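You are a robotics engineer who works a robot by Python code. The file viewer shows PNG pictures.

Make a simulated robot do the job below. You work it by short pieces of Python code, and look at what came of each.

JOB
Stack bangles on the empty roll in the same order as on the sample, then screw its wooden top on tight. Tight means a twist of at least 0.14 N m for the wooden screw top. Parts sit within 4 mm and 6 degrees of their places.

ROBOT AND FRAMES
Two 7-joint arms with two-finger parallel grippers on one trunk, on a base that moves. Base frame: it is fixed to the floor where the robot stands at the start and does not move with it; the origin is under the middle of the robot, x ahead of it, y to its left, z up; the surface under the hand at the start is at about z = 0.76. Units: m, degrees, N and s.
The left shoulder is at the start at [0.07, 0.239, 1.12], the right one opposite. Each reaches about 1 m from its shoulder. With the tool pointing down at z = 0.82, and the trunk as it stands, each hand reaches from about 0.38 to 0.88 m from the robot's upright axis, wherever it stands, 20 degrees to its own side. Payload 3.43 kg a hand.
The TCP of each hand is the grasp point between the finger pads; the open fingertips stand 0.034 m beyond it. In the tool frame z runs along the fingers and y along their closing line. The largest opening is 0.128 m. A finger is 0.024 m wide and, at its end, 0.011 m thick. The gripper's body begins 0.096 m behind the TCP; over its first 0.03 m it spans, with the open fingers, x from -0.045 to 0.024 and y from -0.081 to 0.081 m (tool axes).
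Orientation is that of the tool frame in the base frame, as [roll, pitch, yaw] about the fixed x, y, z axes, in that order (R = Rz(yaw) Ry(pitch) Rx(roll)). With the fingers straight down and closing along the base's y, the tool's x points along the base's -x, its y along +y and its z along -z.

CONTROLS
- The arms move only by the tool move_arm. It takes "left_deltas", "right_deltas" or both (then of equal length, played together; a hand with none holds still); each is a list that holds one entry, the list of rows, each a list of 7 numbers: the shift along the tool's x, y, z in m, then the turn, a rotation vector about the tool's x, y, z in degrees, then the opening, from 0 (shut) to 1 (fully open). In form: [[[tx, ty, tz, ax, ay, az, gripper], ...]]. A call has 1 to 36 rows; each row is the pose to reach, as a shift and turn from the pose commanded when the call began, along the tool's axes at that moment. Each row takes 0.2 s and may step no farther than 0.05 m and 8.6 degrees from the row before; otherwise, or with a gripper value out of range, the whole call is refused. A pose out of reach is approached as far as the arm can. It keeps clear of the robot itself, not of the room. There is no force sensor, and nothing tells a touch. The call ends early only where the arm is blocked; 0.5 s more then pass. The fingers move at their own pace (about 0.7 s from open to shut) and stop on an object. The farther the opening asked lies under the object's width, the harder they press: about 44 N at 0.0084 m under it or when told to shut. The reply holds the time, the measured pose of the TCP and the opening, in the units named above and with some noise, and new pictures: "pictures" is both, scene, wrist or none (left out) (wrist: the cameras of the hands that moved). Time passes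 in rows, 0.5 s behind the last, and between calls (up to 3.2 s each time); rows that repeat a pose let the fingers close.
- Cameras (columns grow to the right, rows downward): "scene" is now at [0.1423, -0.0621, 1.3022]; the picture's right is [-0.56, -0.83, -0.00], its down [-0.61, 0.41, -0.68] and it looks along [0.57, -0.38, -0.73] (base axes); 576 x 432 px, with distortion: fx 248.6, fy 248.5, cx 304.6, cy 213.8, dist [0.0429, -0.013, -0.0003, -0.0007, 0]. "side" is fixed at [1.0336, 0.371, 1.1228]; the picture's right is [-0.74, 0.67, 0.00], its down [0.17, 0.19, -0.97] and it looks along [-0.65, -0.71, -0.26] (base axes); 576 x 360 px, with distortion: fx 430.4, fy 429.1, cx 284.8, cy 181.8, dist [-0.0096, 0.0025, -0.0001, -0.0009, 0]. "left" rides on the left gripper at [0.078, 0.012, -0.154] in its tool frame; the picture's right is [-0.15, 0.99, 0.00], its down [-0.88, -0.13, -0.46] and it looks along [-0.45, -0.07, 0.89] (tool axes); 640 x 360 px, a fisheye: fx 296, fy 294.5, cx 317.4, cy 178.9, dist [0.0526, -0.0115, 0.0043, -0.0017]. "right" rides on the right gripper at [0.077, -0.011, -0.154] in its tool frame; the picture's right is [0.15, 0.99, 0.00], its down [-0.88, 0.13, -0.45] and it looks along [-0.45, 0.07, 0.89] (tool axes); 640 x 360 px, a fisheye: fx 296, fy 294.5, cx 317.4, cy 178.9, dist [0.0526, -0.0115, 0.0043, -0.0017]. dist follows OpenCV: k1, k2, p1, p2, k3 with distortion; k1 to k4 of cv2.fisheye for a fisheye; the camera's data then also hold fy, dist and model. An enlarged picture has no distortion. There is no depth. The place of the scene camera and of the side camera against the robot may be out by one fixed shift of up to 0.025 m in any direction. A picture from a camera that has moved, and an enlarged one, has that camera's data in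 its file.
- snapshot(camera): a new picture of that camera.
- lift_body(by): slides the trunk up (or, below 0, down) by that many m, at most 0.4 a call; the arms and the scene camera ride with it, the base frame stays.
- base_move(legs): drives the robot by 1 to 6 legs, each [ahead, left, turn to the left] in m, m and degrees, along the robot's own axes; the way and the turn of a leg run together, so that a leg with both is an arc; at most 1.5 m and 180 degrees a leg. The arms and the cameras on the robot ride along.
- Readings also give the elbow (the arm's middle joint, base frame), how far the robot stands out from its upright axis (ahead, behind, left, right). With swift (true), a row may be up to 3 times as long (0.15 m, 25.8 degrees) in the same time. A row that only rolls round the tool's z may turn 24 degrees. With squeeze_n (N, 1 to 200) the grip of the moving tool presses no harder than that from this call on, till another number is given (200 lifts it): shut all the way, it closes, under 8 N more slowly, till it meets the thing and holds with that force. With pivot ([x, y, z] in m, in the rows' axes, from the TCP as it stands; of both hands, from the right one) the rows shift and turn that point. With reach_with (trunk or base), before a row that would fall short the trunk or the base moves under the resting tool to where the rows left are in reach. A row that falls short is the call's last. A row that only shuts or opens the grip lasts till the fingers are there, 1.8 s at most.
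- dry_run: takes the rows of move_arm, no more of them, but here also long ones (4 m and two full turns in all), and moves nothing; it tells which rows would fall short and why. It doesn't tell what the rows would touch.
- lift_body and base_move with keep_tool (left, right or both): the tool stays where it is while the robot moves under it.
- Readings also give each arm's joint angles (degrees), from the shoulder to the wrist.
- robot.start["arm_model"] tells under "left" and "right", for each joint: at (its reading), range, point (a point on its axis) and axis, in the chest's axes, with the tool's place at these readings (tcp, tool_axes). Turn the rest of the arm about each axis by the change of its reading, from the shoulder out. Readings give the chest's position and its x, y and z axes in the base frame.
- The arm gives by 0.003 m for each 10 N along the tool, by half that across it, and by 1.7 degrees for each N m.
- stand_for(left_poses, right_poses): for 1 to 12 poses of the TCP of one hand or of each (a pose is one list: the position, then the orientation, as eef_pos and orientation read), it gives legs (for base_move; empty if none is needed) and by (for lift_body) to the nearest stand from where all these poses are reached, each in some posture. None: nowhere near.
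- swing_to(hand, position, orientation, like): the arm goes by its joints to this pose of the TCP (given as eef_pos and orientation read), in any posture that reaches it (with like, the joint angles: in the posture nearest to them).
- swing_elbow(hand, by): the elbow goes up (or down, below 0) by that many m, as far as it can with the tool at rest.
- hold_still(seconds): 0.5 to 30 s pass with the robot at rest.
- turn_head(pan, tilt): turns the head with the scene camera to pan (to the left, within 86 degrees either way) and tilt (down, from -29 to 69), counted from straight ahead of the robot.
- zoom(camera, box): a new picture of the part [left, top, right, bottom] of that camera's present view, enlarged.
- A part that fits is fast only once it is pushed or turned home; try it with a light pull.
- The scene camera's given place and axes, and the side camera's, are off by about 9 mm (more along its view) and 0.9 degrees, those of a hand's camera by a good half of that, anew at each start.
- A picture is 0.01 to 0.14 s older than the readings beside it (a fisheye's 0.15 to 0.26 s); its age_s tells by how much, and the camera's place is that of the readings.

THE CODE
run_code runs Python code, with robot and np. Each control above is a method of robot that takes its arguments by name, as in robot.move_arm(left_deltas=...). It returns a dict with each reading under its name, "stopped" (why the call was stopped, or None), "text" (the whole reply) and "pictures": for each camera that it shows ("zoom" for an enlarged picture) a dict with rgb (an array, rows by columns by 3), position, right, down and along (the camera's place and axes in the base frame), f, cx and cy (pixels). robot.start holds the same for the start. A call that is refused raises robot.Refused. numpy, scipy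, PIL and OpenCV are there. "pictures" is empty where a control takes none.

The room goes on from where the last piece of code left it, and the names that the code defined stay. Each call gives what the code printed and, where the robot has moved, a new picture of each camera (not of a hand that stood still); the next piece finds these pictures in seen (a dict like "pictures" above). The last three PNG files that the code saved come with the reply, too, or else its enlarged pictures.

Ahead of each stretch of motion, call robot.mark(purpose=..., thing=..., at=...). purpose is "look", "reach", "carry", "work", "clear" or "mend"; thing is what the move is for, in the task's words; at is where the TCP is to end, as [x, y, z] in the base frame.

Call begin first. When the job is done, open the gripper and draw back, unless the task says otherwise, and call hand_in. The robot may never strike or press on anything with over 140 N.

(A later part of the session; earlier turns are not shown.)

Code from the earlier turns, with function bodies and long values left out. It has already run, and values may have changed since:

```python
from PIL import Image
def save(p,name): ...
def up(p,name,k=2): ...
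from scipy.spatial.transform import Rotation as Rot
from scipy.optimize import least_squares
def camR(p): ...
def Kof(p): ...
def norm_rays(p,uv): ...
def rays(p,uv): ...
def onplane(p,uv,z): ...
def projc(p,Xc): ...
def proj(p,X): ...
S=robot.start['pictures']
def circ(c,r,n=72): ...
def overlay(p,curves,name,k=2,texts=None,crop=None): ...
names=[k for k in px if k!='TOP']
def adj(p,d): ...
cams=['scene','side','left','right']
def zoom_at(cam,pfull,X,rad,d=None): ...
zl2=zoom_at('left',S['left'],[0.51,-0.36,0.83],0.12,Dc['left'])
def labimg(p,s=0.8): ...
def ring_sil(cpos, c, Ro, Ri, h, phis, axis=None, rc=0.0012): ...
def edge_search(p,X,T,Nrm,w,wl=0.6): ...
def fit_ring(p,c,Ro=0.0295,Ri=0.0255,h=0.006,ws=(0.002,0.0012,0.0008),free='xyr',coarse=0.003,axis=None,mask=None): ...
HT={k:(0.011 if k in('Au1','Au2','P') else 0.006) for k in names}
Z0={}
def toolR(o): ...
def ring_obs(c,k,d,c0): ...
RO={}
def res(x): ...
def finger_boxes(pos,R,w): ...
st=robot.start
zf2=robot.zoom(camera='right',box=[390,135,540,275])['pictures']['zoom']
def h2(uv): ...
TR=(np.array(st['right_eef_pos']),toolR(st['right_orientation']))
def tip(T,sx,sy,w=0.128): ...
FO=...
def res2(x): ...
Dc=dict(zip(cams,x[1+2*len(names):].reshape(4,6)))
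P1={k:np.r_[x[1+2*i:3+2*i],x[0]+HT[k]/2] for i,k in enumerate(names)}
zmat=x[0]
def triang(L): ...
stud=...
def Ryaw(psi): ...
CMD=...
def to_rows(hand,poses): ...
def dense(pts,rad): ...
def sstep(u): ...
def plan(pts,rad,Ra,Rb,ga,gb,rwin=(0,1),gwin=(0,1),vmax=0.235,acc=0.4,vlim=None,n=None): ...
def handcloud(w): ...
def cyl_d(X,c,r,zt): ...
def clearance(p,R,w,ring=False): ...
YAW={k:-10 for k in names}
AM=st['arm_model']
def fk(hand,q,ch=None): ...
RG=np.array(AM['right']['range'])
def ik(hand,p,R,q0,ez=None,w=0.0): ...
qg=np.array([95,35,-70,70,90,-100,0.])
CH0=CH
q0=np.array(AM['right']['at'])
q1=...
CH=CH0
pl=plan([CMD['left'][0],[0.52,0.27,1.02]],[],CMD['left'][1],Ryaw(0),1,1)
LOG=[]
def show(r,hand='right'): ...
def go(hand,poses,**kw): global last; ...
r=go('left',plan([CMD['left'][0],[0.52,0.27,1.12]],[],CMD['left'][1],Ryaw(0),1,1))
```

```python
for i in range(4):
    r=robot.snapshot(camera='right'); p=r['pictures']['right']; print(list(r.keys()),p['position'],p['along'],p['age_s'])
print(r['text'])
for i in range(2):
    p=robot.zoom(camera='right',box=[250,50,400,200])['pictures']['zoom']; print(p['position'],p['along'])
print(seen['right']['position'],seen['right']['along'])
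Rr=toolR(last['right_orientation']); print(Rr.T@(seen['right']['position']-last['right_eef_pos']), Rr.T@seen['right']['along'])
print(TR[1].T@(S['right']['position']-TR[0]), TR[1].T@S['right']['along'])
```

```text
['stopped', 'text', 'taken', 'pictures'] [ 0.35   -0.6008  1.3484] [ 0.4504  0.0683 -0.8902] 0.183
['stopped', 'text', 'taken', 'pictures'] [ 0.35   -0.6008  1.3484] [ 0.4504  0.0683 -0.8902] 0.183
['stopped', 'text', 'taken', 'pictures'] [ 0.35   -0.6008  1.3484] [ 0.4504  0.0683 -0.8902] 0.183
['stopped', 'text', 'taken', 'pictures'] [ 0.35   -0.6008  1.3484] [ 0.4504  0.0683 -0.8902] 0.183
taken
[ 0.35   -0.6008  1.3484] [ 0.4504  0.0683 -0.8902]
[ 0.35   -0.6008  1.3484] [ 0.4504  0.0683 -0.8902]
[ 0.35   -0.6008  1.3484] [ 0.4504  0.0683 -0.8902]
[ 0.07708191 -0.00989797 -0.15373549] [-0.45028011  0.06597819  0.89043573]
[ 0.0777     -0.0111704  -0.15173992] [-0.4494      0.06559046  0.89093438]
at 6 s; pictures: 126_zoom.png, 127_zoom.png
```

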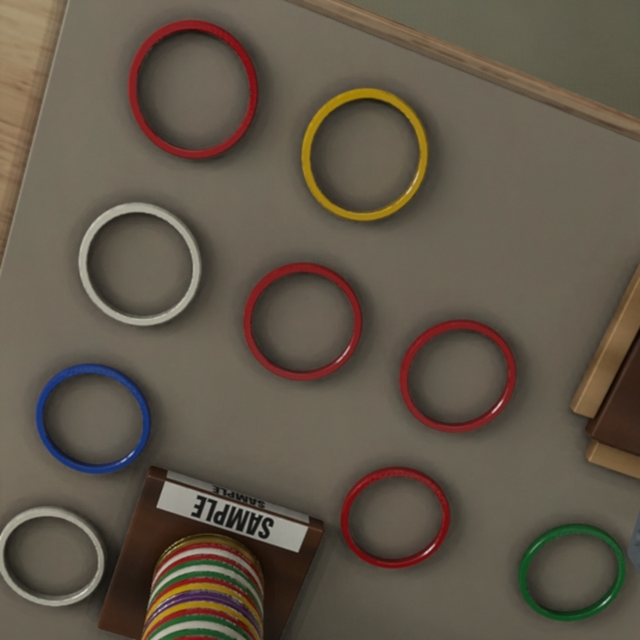

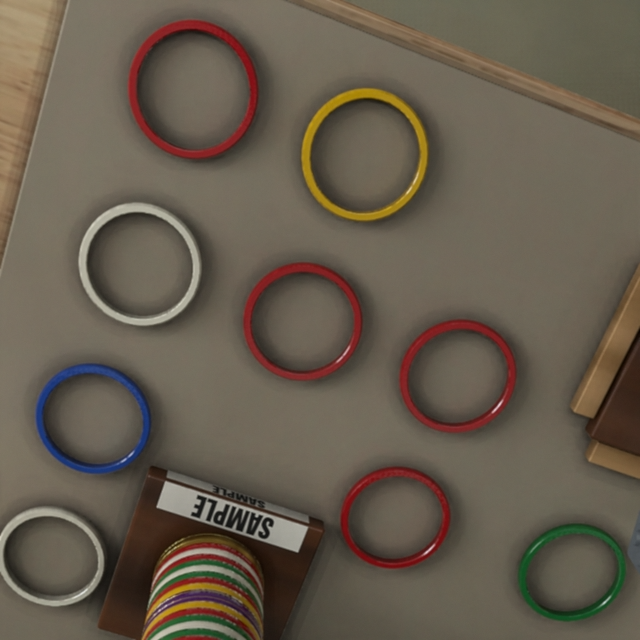

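```python
def slim(p): return {k:v for k,v in p.items() if k not in('rgb','_lab','_labs')}
# corrections in the camera's own frame
def adjc(p,d):
    q=dict(p); Rc=camR(p); R=Rc@Rot.from_rotvec(d[3:6]).as_matrix(); q['position']=np.array(p['position'])+Rc@d[:3]
    q['right'],q['down'],q['along']=R.T; return q
CAL={c:np.r_[camR(S[c]).T@Dc[c][:3],camR(S[c]).T@Dc[c][3:]] for c in cams}
def cal(p,c): return adjc(p,CAL[c])
OBS=[(c,'start',k,slim(Z0[c,k]),o) for (c,k),o in RO.items()]
FOB=[(c,slim(p),X,h2(uv)) for c,p,X,uv in FO]
onmat=set(names)
def zm(cam,X,rad,full=None):
    full=full or robot.snapshot(camera=cam)['pictures'][cam]
    q=cal(full,cam); H,W=full['rgb'].shape[:2]
    pts=np.array(X)+rad*np.array([[1,0,0],[-1,0,0],[0,1,0],[0,-1,0],[.7,.7,0],[-.7,.7,0],[.7,-.7,0],[-.7,-.7,0],[0,0,.4],[0,0,-.4]])
    uv=proj(q,pts); b=[max(0,uv[:,0].min()),max(0,uv[:,1].min()),min(W,uv[:,0].max()),min(H,uv[:,1].max())]
    return robot.zoom(camera=cam,box=[int(b[0]),int(b[1]),int(np.ceil(b[2])),int(np.ceil(b[3]))])['pictures']['zoom']
def collect(cam,tag,keys=None,verbose=True):
    full=robot.snapshot(camera=cam)['pictures'][cam]; qf=cal(full,cam); H,W=full['rgb'].shape[:2]; n=0
    for k in (keys or sorted(onmat)):
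        uv=proj(qf,circ(P1[k],0.03,12)); 
        if ((P1[k]-qf['position'])@qf['along'])<0.5*np.linalg.norm(P1[k]-qf['position']): continue
        if uv.min()<2 or uv[:,0].max()>W-2 or uv[:,1].max()>(H if cam!='right' else 262): continue
        z=zm(cam,P1[k],0.042,full); q=cal(z,cam); r=fit_ring(q,P1[k],h=HT[k],free='xyr',coarse=0.004)
        if r is None or r['n']<120 or abs(r['Ro']-0.0295)>0.0009 or abs(r['Ri']-0.0255)>0.0009: continue
        OBS.append((cam,tag,k,slim(z),proj(q,r['c'])[0])); n+=1
        if verbose: print(cam,k,((r['c']-P1[k])*1000).round(1),np.round([r['Ro']*1000,r['Ri']*1000],2),r['n'])
    return n
collect('right','lifted'); print(collect('scene','lifted',verbose=False)); print(collect('left','aside',verbose=False))
CH=(np.array(last['chest position']),np.array(last['chest axes']).T)
tgt=np.array([0.60,-0.28,1.05]); q1,e=ik('right',tgt,Ryaw(-10),qg,ez=1.19); print(q1.round(1))
ori=Rot.from_matrix(Ryaw(-10)).as_euler('xyz',degrees=True); print(ori)
robot.mark(purpose='reach',thing='gold bangle',at=[*P1['Au2'][:2].round(4),0.809])
try:
    r=robot.swing_to(hand='right',position=tgt.tolist(),orientation=ori.tolist(),like=q1.tolist()); last=r
    CMD['right']=[tgt,Ryaw(-10),1.0]; show(r); print(r['text'])
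except robot.Refused as ex: print('refused',ex)
```

```text
right Au1 [ 1.2 -0.   0. ] [29.79 25.3 ] 160
right B1 [ 1.6 -0.2  0. ] [29.61 25.51] 205
right B2 [ 1.7 -1.5  0. ] [29.53 25.8 ] 197
right G1 [ 2.7 -0.2  0. ] [29.58 25.61] 195
right G2 [ 2.2 -0.4  0. ] [29.58 25.64] 194
right G3 [ 1.9 -0.7  0. ] [29.55 25.69] 202
right G4 [ 1.1 -0.4  0. ] [29.61 25.53] 202
right R1 [ 1.2 -0.2  0. ] [29.59 25.5 ] 201
right R3 [ 1.9 -0.9  0. ] [29.48 25.76] 205
right R4 [ 1.4 -0.9  0. ] [29.51 25.78] 203
right R5 [ 1.5 -1.1  0. ] [29.58 25.82] 197
right R6 [ 1.2 -1.3  0. ] [29.9  26.15] 162
right W2 [ 2.5 -0.9  0. ] [29.77 25.7 ] 177
right W3 [ 2.3 -1.6  0. ] [29.72 25.81] 160
right W4 [ 1.4 -1.5  0. ] [29.65 25.9 ] 162
right Y1 [ 1.1 -0.5  0. ] [29.65 25.58] 202
right Y2 [ 1.1 -1.2  0. ] [29.79 25.84] 177
21
12
[  81.7   46.1  -68.   102.4   87.7 -106.8   64.9]
[180.   0. 170.]
t 10.7 stop None pos [0.6, -0.2798, 1.0495] ori [179.9, 0.0, 170.1] w 0.128
   q [81.2, 45.9, -66.3, 103.3, 87.7, -108.0, 65.6] elbow [0.3883, -0.5272, 1.184] chest [0.004, 0.0011, 1.2197]
   err mm [ 0.   0.2 -0.5] deg [ 0.1  -0.02  0.1 ]
clock: 10.7
left_eef_pos: [0.5201, 0.2749, 1.1209]
left_orientation: [-179.8, 0.3, -179.9]
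left_grip_width: 0.1281
left_joint angles: [104.1, 52.6, -85.4, 116.0, 104.4, -99.9, 65.0]
left_elbow: [0.347, 0.5616, 1.2886]
right_eef_pos: [0.6, -0.2798, 1.0495]
right_orientation: [179.9, 0.0, 170.1]
right_grip_width: 0.128
right_joint angles: [81.2, 45.9, -66.3, 103.3, 87.7, -108.0, 65.6]
right_elbow: [0.3883, -0.5272, 1.184]
trunk travel left (down, up): [-0.7, 0.24]
robot x, y, heading: [-0.0019, -0.0027, 0.1]
stands out: [0.655, 0.299, 0.633, 0.61]
chest position: [0.004, 0.0011, 1.2197]
chest axes: [[1.0, 0.0, -0.0041], [0.0, 1.0, -0.0001], [0.0041, 0.0001, 1.0]]
head pan, tilt: [-33.8, 46.8]
at 11 s; pictures: scene, right, side, 188_zoom.png, 189_zoom.png, 190_zoom.png
```

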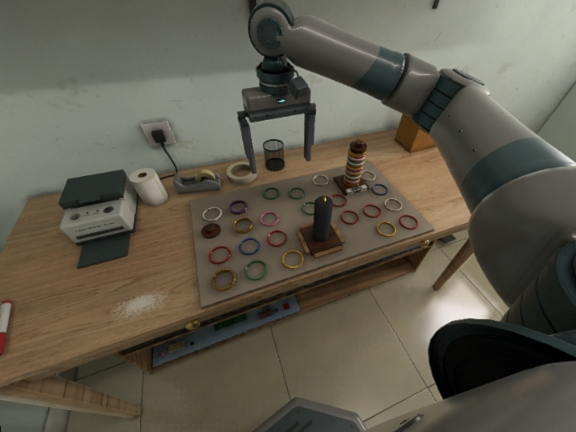

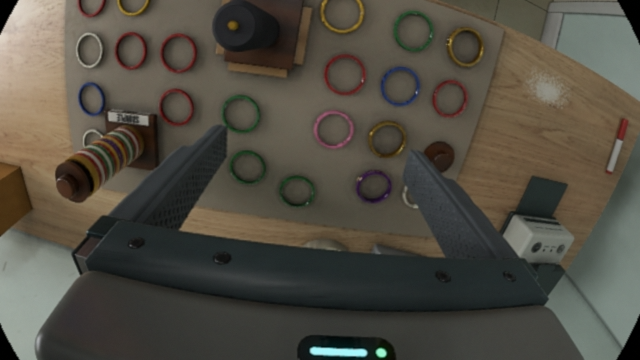

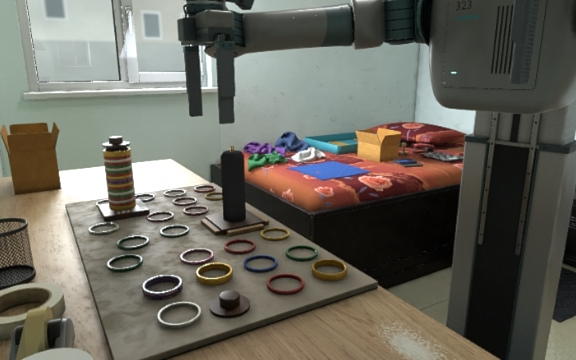

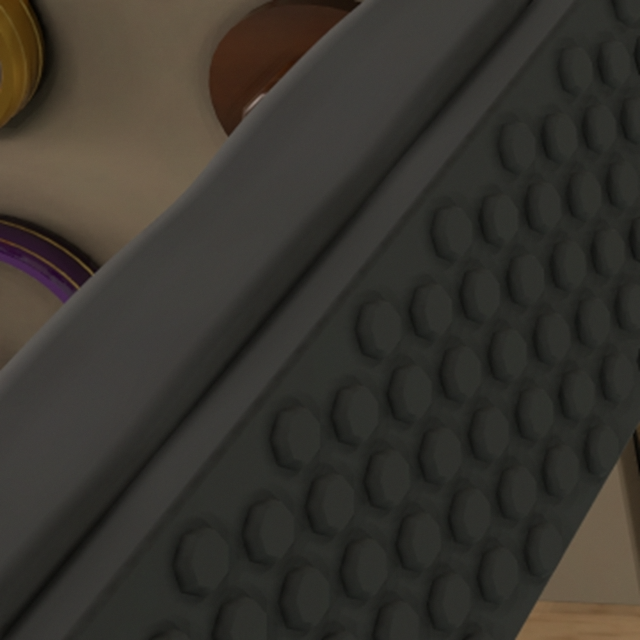

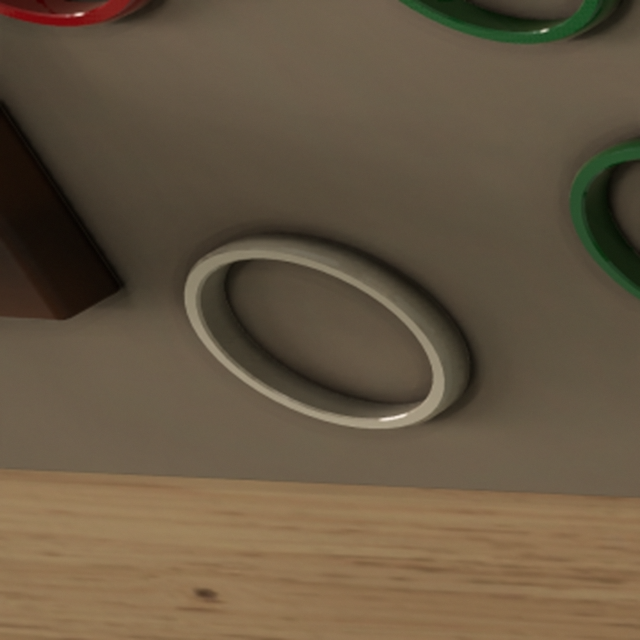

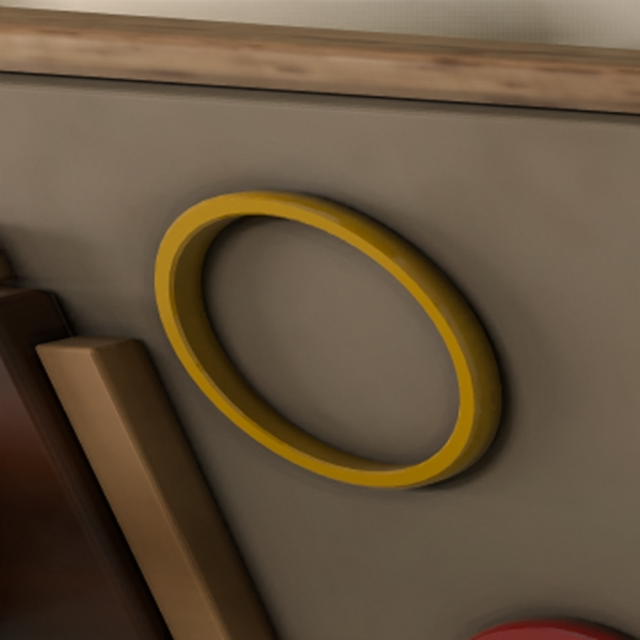

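```python
print(collect('right','swing'))
TT=[]  # (reading pos, reading R, camera pos, camera R)
def note_tt(r,p): TT.append((np.array(r['right_eef_pos']),toolR(r['right_orientation']),np.array(p['position']),camR(p)))
note_tt(st,S['right']); note_tt(last,seen['right'])
from scipy.sparse import lil_matrix
PO=[]  # point observations (cam,tag,name,pic,uv)
PTS={}
def bundle(sv=(0.0003,0.04),verbose=True):
    global zmat,P1,CAL,VIEW
    views=sorted({(o[0],o[1]) for o in OBS+PO}); pn=sorted(PTS)
    x0=np.r_[zmat,np.array([P1[k][:2] for k in names]).ravel(),np.concatenate([CAL[c] for c in cams]),np.zeros(6*len(views)),np.array([PTS[k] for k in pn]).ravel()]
    i1=1+2*len(names); i2=i1+24; i3=i2+6*len(views)
    AO=OBS+PO
    ci=np.array([cams.index(o[0]) for o in AO]); vi=np.array([views.index((o[0],o[1])) for o in AO]); ki=np.array([(names+pn).index(o[2]) for o in AO])
    Rc=np.array([camR(o[3]) for o in AO]); pc=np.array([o[3]['position'] for o in AO]); ray=np.array([norm_rays(o[3],[o[4]])[0] for o in AO])
    ht=np.array([HT[k] for k in names]); sg=np.array([0.0006 if o[0]=='side' else 0.0003 for o in AO])
    def f(x):
        P=np.r_[np.c_[x[1:i1].reshape(-1,2),x[0]+ht/2],x[i3:].reshape(-1,3)]; C=x[i1:i2].reshape(4,6); V=x[i2:i3].reshape(-1,6); d=C[ci]+V[vi]
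        X=np.einsum('nji,nj->ni',Rc,P[ki]-pc)-d[:,:3]; X=Rot.from_rotvec(-d[:,3:]).apply(X); X/=np.linalg.norm(X,axis=1,keepdims=True)
        r=[((X-ray)/sg[:,None]).ravel()]
        for c,p,Xf,uv in FOB:
            q=adjc(p,C[cams.index(c)]); r.append((proj(q,Xf)[0]-uv)/q['f']*np.linalg.norm(Xf-q['position'])/(0.0007 if c=='right' else 0.0015))
        for i in range(4): r+=[C[i,:3]/(0.012 if i<2 else 0.004),C[i,3:]/np.radians(0.6 if i<2 else 0.35)]
        r+=[(V[:,:3]/sv[0]).ravel(),(V[:,3:]/np.radians(sv[1])).ravel()]
        return np.concatenate(r)
    s=least_squares(f,x0,loss='soft_l1',x_scale=1e-3,max_nfev=40); x=s.x
    zmat=x[0]; P1={k:np.r_[x[1+2*i:3+2*i],x[0]+HT[k]/2] for i,k in enumerate(names)}; CAL=dict(zip(cams,x[i1:i2].reshape(4,6))); VIEW=dict(zip(views,x[i2:i3].reshape(-1,6)))
    for i,k in enumerate(pn): PTS[k]=x[i3+3*i:i3+3*i+3]
    sd=np.sqrt(np.diag(np.linalg.inv(s.jac.T@s.jac)))
    if verbose:
        print('zmat',round(zmat,4),'+-',sd[:3].round(4))
        for i,c in enumerate(cams): print(c,(CAL[c][:3]*1000).round(1),np.degrees(CAL[c][3:]).round(2),'sd',(sd[i1+6*i:i1+6*i+3]*1000).round(1))
        e=s.fun[:3*len(AO)].reshape(-1,3)
        for i,v in enumerate(views): print(v,(vi==i).sum(),'rms',np.sqrt((e[vi==i]**2).sum(1).mean()).round(2),(VIEW[v][:3]*1000).round(2),np.degrees(VIEW[v][3:]).round(3))
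        for k in pn: print(k,PTS[k].round(4))
bundle()
for k in names:
    if k in('B1','B2','K'): continue
    p=np.r_[P1[k][:2],zmat+0.0345]; rp=np.r_[stud[:2],1.0]
    d=robot.dry_run(right_deltas=[to_rows('right',[(rp,Ryaw(-10),.56),(p+[0,0,.2],Ryaw(YAW[k]),.56),(p,Ryaw(YAW[k]),.56),(p+[0,0,.2],Ryaw(YAW[k]),.56),(rp,Ryaw(-10),.56),(rp-[0,0,.15],Ryaw(-10),.56)])])
    print(k,P1[k].round(4),d['text'][:200])
Image.fromarray(seen['right']['rgb']).save('a.png')
```

```text
right Au1 [0.7 1.3 0. ] [29.72 25.54] 162
right Au2 [1.1 1.1 0. ] [29.73 25.56] 185
right B1 [1.  1.2 0. ] [29.42 25.66] 169
right B2 [ 0.9 -0.2  0. ] [29.85 25.63] 152
right G1 [1.6 0.8 0. ] [29.52 25.74] 154
right G2 [1.2 0.7 0. ] [29.41 25.79] 140
right G3 [1.  0.4 0. ] [29.42 25.78] 143
right G4 [0.6 1.  0. ] [29.38 25.67] 169
right K [1.1 1.  0. ] [29.54 25.69] 172
right P [1.1 1.2 0. ] [29.62 25.49] 156
right R1 [0.6 1.1 0. ] [29.49 25.6 ] 163
right R2 [1.4 1.4 0. ] [30.09 26.24] 160
right R3 [0.9 0.2 0. ] [29.51 25.7 ] 147
right R4 [0.7 0.3 0. ] [29.74 25.69] 161
right R5 [0.7 0.1 0. ] [29.78 25.67] 171
right W4 [ 0.6 -0.3  0. ] [29.85 25.59] 180
16
zmat 0.7718 +- [0.0007 0.0008 0.0006]
scene [-9.6 16.5 11.3] [ 0.01 -0.1  -1.27] sd [1.  0.7 0.8]
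side [17.6 18.7  3.7] [-0.06 -0.27  0.31] sd [1.5 1.3 1.5]
left [ 0.5 -0.2  7.6] [-0.16  0.55 -0.21] sd [0.8 0.9 0.8]
right [-2.4  5.2 -3.1] [0.5  0.39 0.53] sd [0.4 0.4 0.6]
('left', 'aside') 12 rms 0.55 [-0.16 -0.24  0.14] [0.052 0.016 0.057]
('left', 'start') 19 rms 0.9 [ 0.16  0.24 -0.11] [-0.061 -0.011 -0.074]
('right', 'lifted') 17 rms 0.29 [ 0.33 -0.25  0.32] [0.094 0.04  0.026]
('right', 'start') 15 rms 0.5 [-0.17  0.   -0.65] [-0.015 -0.028 -0.028]
('right', 'swing') 16 rms 1.16 [-0.21  0.1   0.03] [-0.012 -0.008  0.003]
('scene', 'lifted') 21 rms 0.36 [-0.08  0.03 -0.09] [ 0.006 -0.02  -0.003]
('scene', 'start') 21 rms 0.75 [-0.08 -0.07 -0.  ] [ 0.002 -0.015  0.006]
('side', 'start') 9 rms 1.05 [-0.04  0.05 -0.  ] [-0.02  -0.015 -0.006]
W1 [ 0.7767 -0.1051  0.7748] every row is in reach
W2 [ 0.7317 -0.5103  0.7748] every row is in reach
W3 [ 0.6569 -0.6824  0.7748] every row is in reach
W4 [ 0.4905 -0.6479  0.7748] every row is in reach
G1 [ 0.7656 -0.3166  0.7748] every row is in reach
G2 [ 0.7176 -0.3945  0.7748] every row is in reach
G3 [ 0.628  -0.3946  0.7748] every row is in reach
G4 [ 0.51   -0.1364  0.7748] every row is in reach
R1 [ 0.6106 -0.0704  0.7748] every row is in reach
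R2 [ 0.576  -0.2368  0.7748] every row is in reach
R3 [ 0.6082 -0.4987  0.7748] every row is in reach
R4 [ 0.5251 -0.4814  0.7748] every row is in reach
R5 [ 0.5078 -0.5646  0.7748] every row is in reach
R6 [ 0.4076 -0.6306  0.7748] every row is in reach
Y1 [ 0.4856 -0.2394  0.7748] every row is in reach
Y2 [ 0.4247 -0.5473  0.7748] every row is in reach
Au1 [ 0.5275 -0.0532  0.7773] every row is in reach
Au2 [ 0.6764 -0.1709  0.7773] every row is in reach
P [ 0.7596 -0.1882  0.7773] every row is in reach
at 11 s; pictures: scene, side, a.png
```

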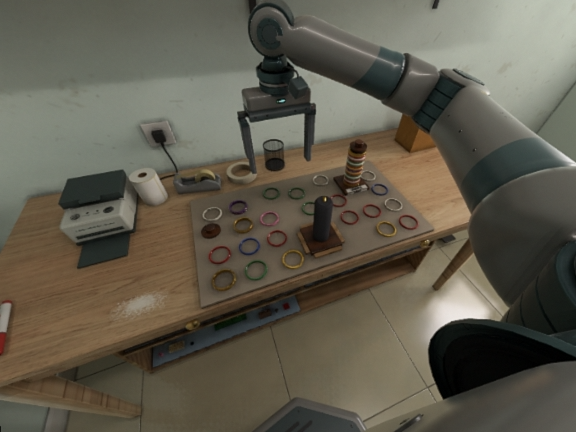

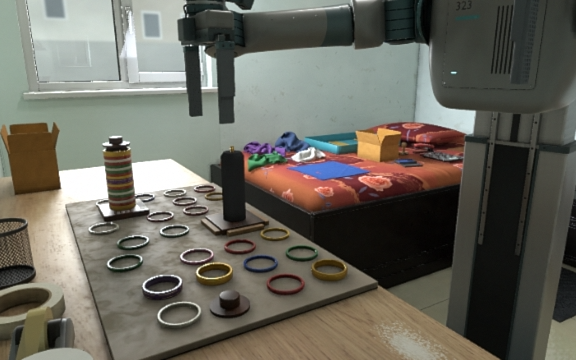

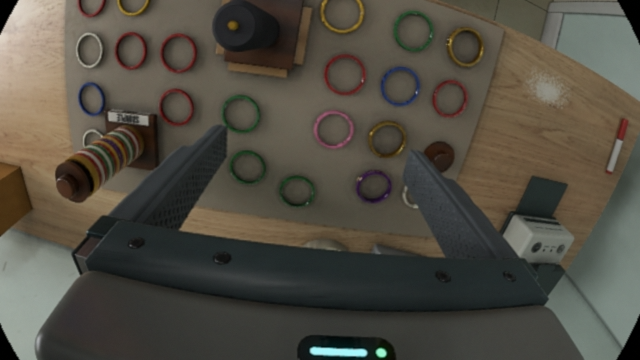

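```python
bundle(sv=(0.0007,0.08))
def calv(p,c,tag): return adjc(p,CAL[c]+VIEW.get((c,tag),np.zeros(6)))
def cyl_sil(cp,c,r,zs,tilt=(0,0),z0=0.934):
    out=[]
    for sg in (1,-1):
        C=np.c_[c[0]+tilt[0]*(zs-z0),c[1]+tilt[1]*(zs-z0),zs]
        v=cp[:2]-C[:,:2]; dist=np.linalg.norm(v,axis=1); a=np.arctan2(v[:,1],v[:,0])+sg*np.arccos(r/dist)
        N=np.c_[np.cos(a),np.sin(a),0*a]; out.append((C+r*N,np.tile([0,0,1.],(len(zs),1)),N))
    return [np.concatenate(t) for t in zip(*out)]
def arc(cp,c,r,z,part='all',n=60):
    a0=np.arctan2(cp[1]-c[1],cp[0]-c[0]); a={'all':np.linspace(0,2*np.pi,n,endpoint=False),'near':a0+np.linspace(-1.1,1.1,n//2),'far':a0+np.pi+np.linspace(-1.3,1.3,n//2)}[part]
    N=np.c_[np.cos(a),np.sin(a),0*a]; return np.array([c[0],c[1],z])+r*N,np.c_[-N[:,1],N[:,0],N[:,2]],N
def fit_model(views,model,par,free,ws=(0.002,0.001,0.0006),wl=1.0):
    par=dict(par)
    for w in ws:
        E=[]
        for q in views:
            X,T,N=model(q,par); e,n,ok,gm=edge_search(q,X,T,N,max(2,w*q['f']/np.linalg.norm(X[0]-q['position'])),wl); E.append((e,n,ok,np.linalg.norm(X[0]-q['position'])/q['f']))
        def f(v):
            pp={**par,**dict(zip(free,v))}
            return np.concatenate([((proj(q,model(q,pp)[0])-e)*n).sum(1)[ok]*sc*1000 for q,(e,n,ok,sc) in zip(views,E)])
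        r=least_squares(f,[par[k] for k in free],loss='cauchy',f_scale=0.2,x_scale=1e-3); par.update(zip(free,r.x))
    par['med']=np.median(np.abs(r.fun)); par['n']=int((np.abs(r.fun)<0.4).sum()); return par
def roll_model(q,P):
    cp=np.array(q['position']); c=[P['x'],P['y']]; cb=[P['x']+P['tx']*(P['zb']-.934),P['y']+P['ty']*(P['zb']-.934)]
    F=[cyl_sil(cp,c,P['r'],np.linspace(0.81,0.915,30),(P['tx'],P['ty'])),arc(cp,c,P['rt'],P['zt']),arc(cp,cb,P['r'],P['zb'],'near'),cyl_sil(cp,c,P['rs'],np.linspace(P['zt']+.003,P['zs']-.002,6)),arc(cp,c,P['rs']-.0008,P['zs'],'far',20)]
    return [np.concatenate(t) for t in zip(*F)]
rc=np.array([0.506,-0.35,0.865])
RV=[calv(zm('right',rc,0.09),'right','swing'),calv(zm('scene',rc,0.16),'scene','lifted'),calv(zm('side',rc,0.2),'side','start'),calv(zl2,'left','start'),calv(zf2,'right','start')]
roll=dict(x=0.506,y=-0.3502,r=0.0235,rt=0.018,zt=0.933,zb=0.786,rs=0.004,zs=0.945,tx=0,ty=0)
roll=fit_model(RV,roll_model,roll,['x','y','r','rt','zt','zb','rs','zs'],ws=(0.003,0.002,0.001,0.0006)); print({k:round(float(v),4) for k,v in roll.items()})
roll=fit_model(RV,roll_model,roll,['x','y','r','rt','zt','zb','rs','zs','tx','ty'],ws=(0.001,0.0006)); print({k:round(float(v),4) for k,v in roll.items()})
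for n,q in zip('abc',RV): overlay(q,[X[None] for X in roll_model(q,roll)[0]],n+'.png')
```

```text
zmat 0.772 +- [0.001  0.0011 0.0008]
scene [-9.5 16.4 11.9] [ 0.01 -0.06 -1.29] sd [1.2 0.8 0.9]
side [17.5 18.5  4.6] [-0.05 -0.26  0.3 ] sd [1.8 1.4 2.1]
left [ 0.1 -0.6  8.1] [-0.19  0.52 -0.22] sd [1.2 1.2 1.1]
right [-2.3  5.3 -3. ] [0.5  0.38 0.53] sd [0.4 0.5 0.7]
('left', 'aside') 12 rms 0.44 [-0.54 -0.3   0.42] [0.044 0.031 0.055]
('left', 'start') 19 rms 0.88 [ 0.55  0.27 -0.27] [-0.058 -0.014 -0.077]
('right', 'lifted') 17 rms 0.24 [ 0.25 -0.35  0.47] [0.086 0.043 0.03 ]
('right', 'start') 15 rms 0.43 [-0.14 -0.03 -0.74] [-0.024 -0.039 -0.03 ]
('right', 'swing') 16 rms 1.11 [-0.53  0.11  0.08] [-0.004 -0.001  0.005]
('scene', 'lifted') 21 rms 0.35 [-0.22  0.11 -0.18] [ 0.013 -0.041  0.007]
('scene', 'start') 21 rms 0.75 [-0.2  -0.18 -0.12] [-0.    -0.036  0.017]
('side', 'start') 9 rms 1.04 [-0.11  0.1  -0.03] [-0.036 -0.031 -0.012]
code19:8: RuntimeWarning: invalid value encountered in arccos
  v=cp[:2]-C[:,:2]; dist=np.linalg.norm(v,axis=1); a=np.arctan2(v[:,1],v[:,0])+sg*np.arccos(r/dist)
{'x': 0.5066, 'y': -0.35, 'r': 0.0247, 'rt': 0.0185, 'zt': 0.934, 'zb': 0.7857, 'rs': 0.004, 'zs': 0.9453, 'tx': 0.0, 'ty': 0.0, 'med': 0.1378, 'n': 592.0}
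{'x': 0.5067, 'y': -0.35, 'r': 0.0247, 'rt': 0.0185, 'zt': 0.934, 'zb': 0.7858, 'rs': 0.004, 'zs': 0.9453, 'tx': 0.0009, 'ty': 0.0001, 'med': 0.1387, 'n': 601.0}
at 11 s; pictures: a.png, b.png, c.png
```

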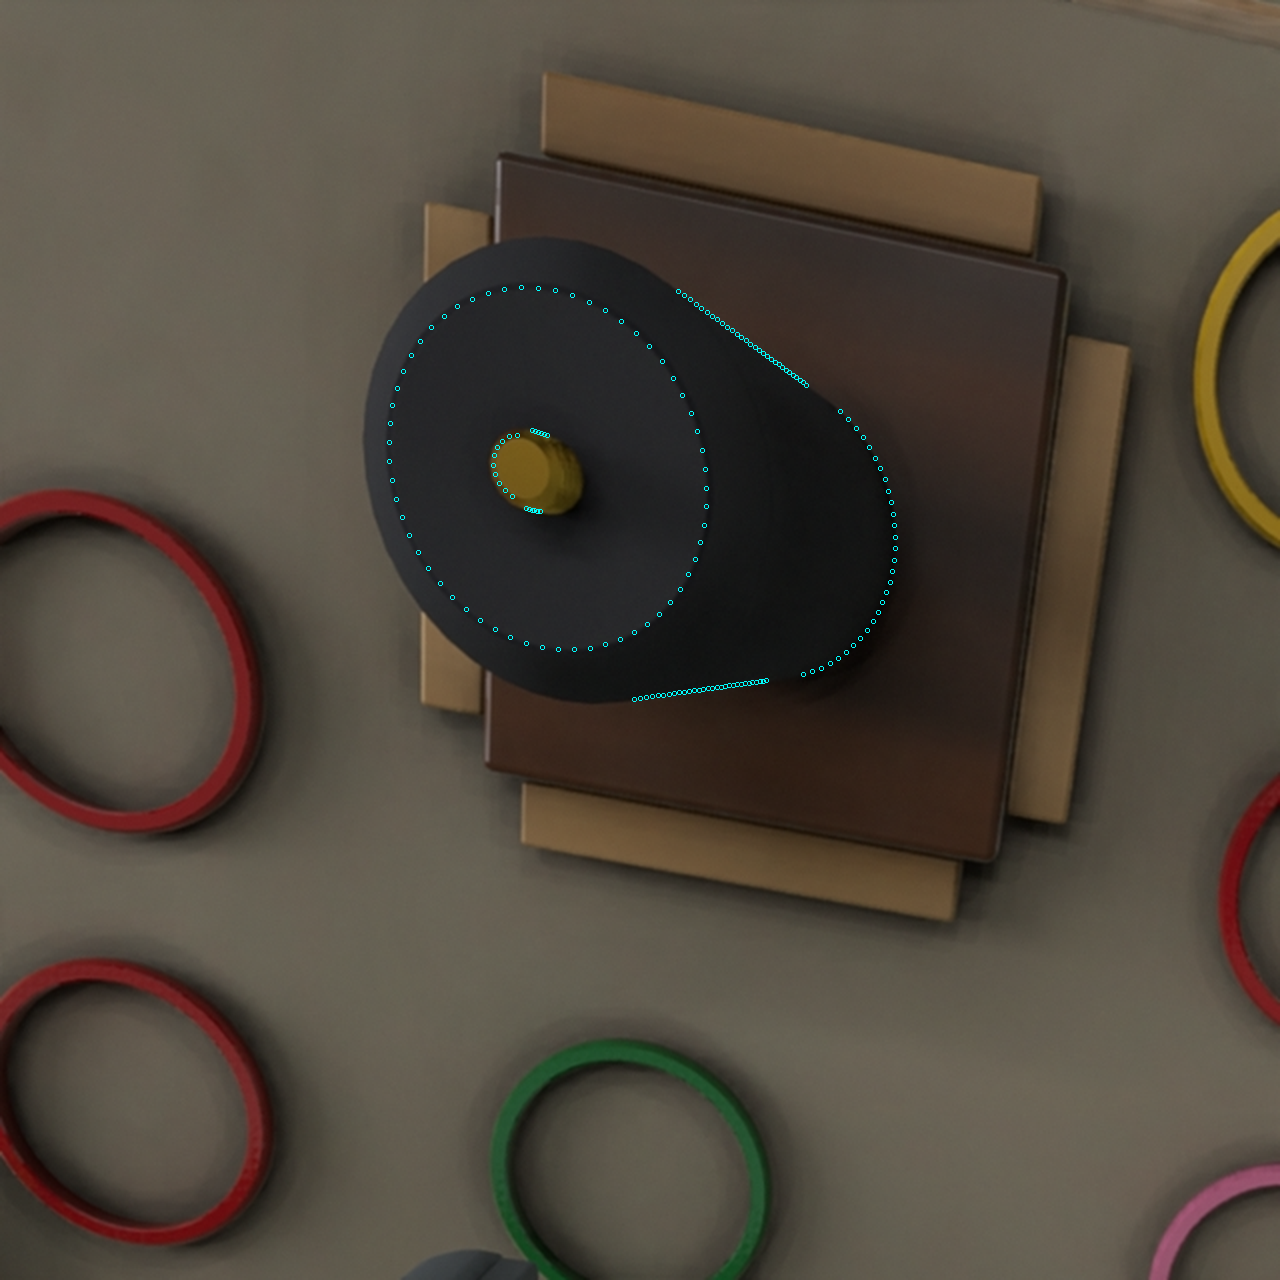

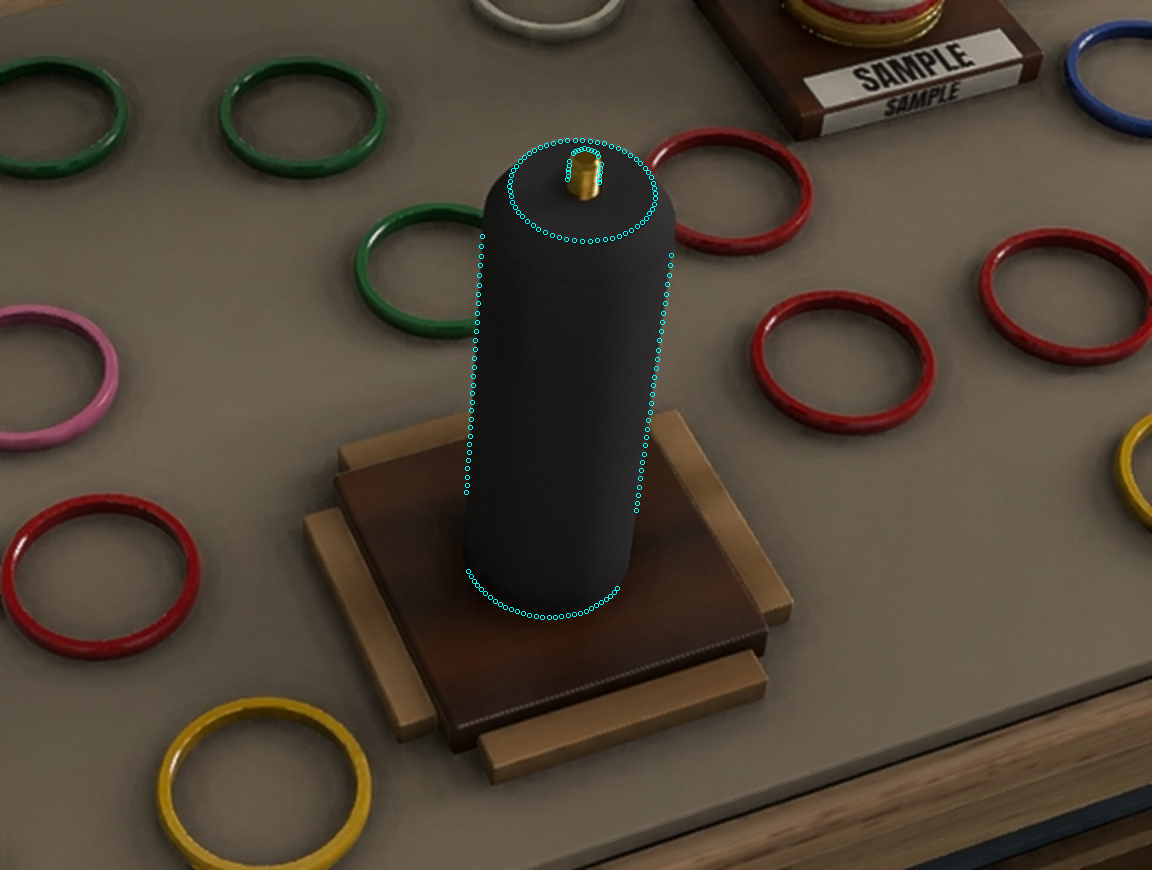

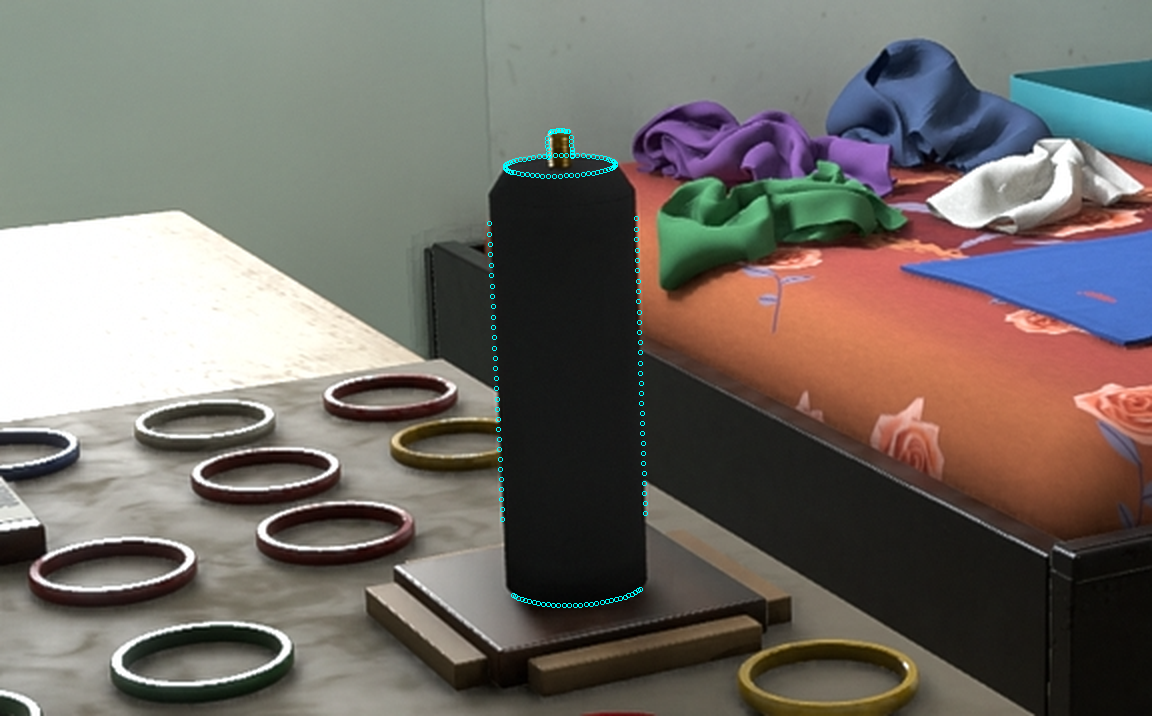

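```python
stud=np.array([roll['x'],roll['y'],roll['zs']])
GO=0.072/0.128
tgt=np.r_[P1['Au2'][:2],zmat+0.034+0.03]
ps=plan([CMD['right'][0],tgt+[0,0,0.15],tgt],[(0.12,0.11)],CMD['right'][1],Ryaw(-10),1.0,GO,gwin=(0,0.6))
print(len(ps),min(min(min(v) for v in clearance(p,R,g*.128).values()) for p,R,g in ps))
robot.mark(purpose='reach',thing='gold bangle',at=[*P1['Au2'][:2].round(4),0.807])
r=go('right',ps)
```

```text
9 0.08807285525663024
t 13.0 stop None pos [0.6765, -0.1721, 0.8344] ori [-179.8, -0.1, 170.1] w 0.0718
   q [71.3, 28.8, -81.1, 82.0, 73.6, -87.4, 62.3] elbow [0.4416, -0.4151, 1.0982] chest [0.0057, 0.0011, 1.2195]
   err mm [ 0.1 -0.9 -1.6] deg [-0.18  0.13  0.1 ]
at 13 s; pictures: scene, right, side
```

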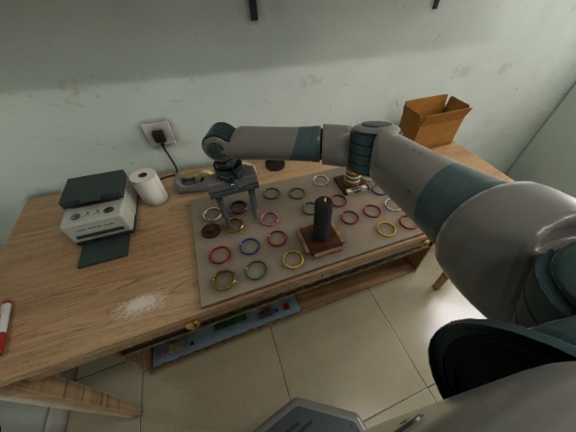

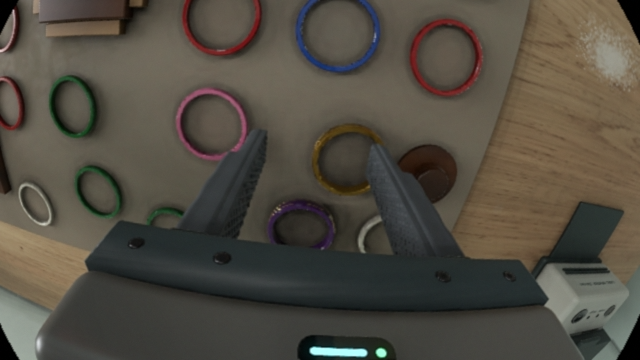

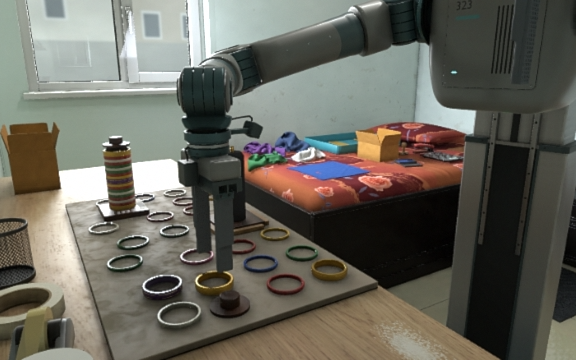

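```python
def camtcp(p):  # TCP pose from the right hand camera's given pose
    Rtc=np.mean([t[1].T@t[3] for t in TT],0); u,s_,vt=np.linalg.svd(Rtc); Rtc=u@vt
    R=camR(p)@Rtc.T; off=np.mean([(t[3]@Rtc.T).T@(t[2]-t[0]) for t in TT],0)
    return np.array(p['position'])-R@off,R
note_tt(last,seen['right']); print([ (t[1].T@(t[2]-t[0])*1000).round(1) for t in TT]); print(seen['right']['age_s'],seen['right']['position'])
T=camtcp(seen['right']); print(T[0]); FB=finger_boxes(T[0],T[1],0.072)[:6]
cs=[circ(P1[k],0.0295) for k in onmat]
a=zm('right',P1['Au2'],0.09); overlay(cal(a,'right'),FB+cs,'a.png')
b=zm('side',P1['Au2']+[0,0,.02],0.09); overlay(calv(b,'side','start'),FB+cs,'b.png')
c=zm('scene',P1['Au2']+[0,0,.02],0.09); overlay(cal(c,'scene'),FB+cs,'c.png')
```

```text
[array([  77.7,  -11.2, -151.7]), array([  77.2,  -11.3, -153.2]), array([  79.9,  -10.7, -155. ])]
0.202 [ 0.5963 -0.1684  0.9896]
[ 0.67521026 -0.17169786  0.83624283]
at 13 s; pictures: a.png, b.png, c.png
```

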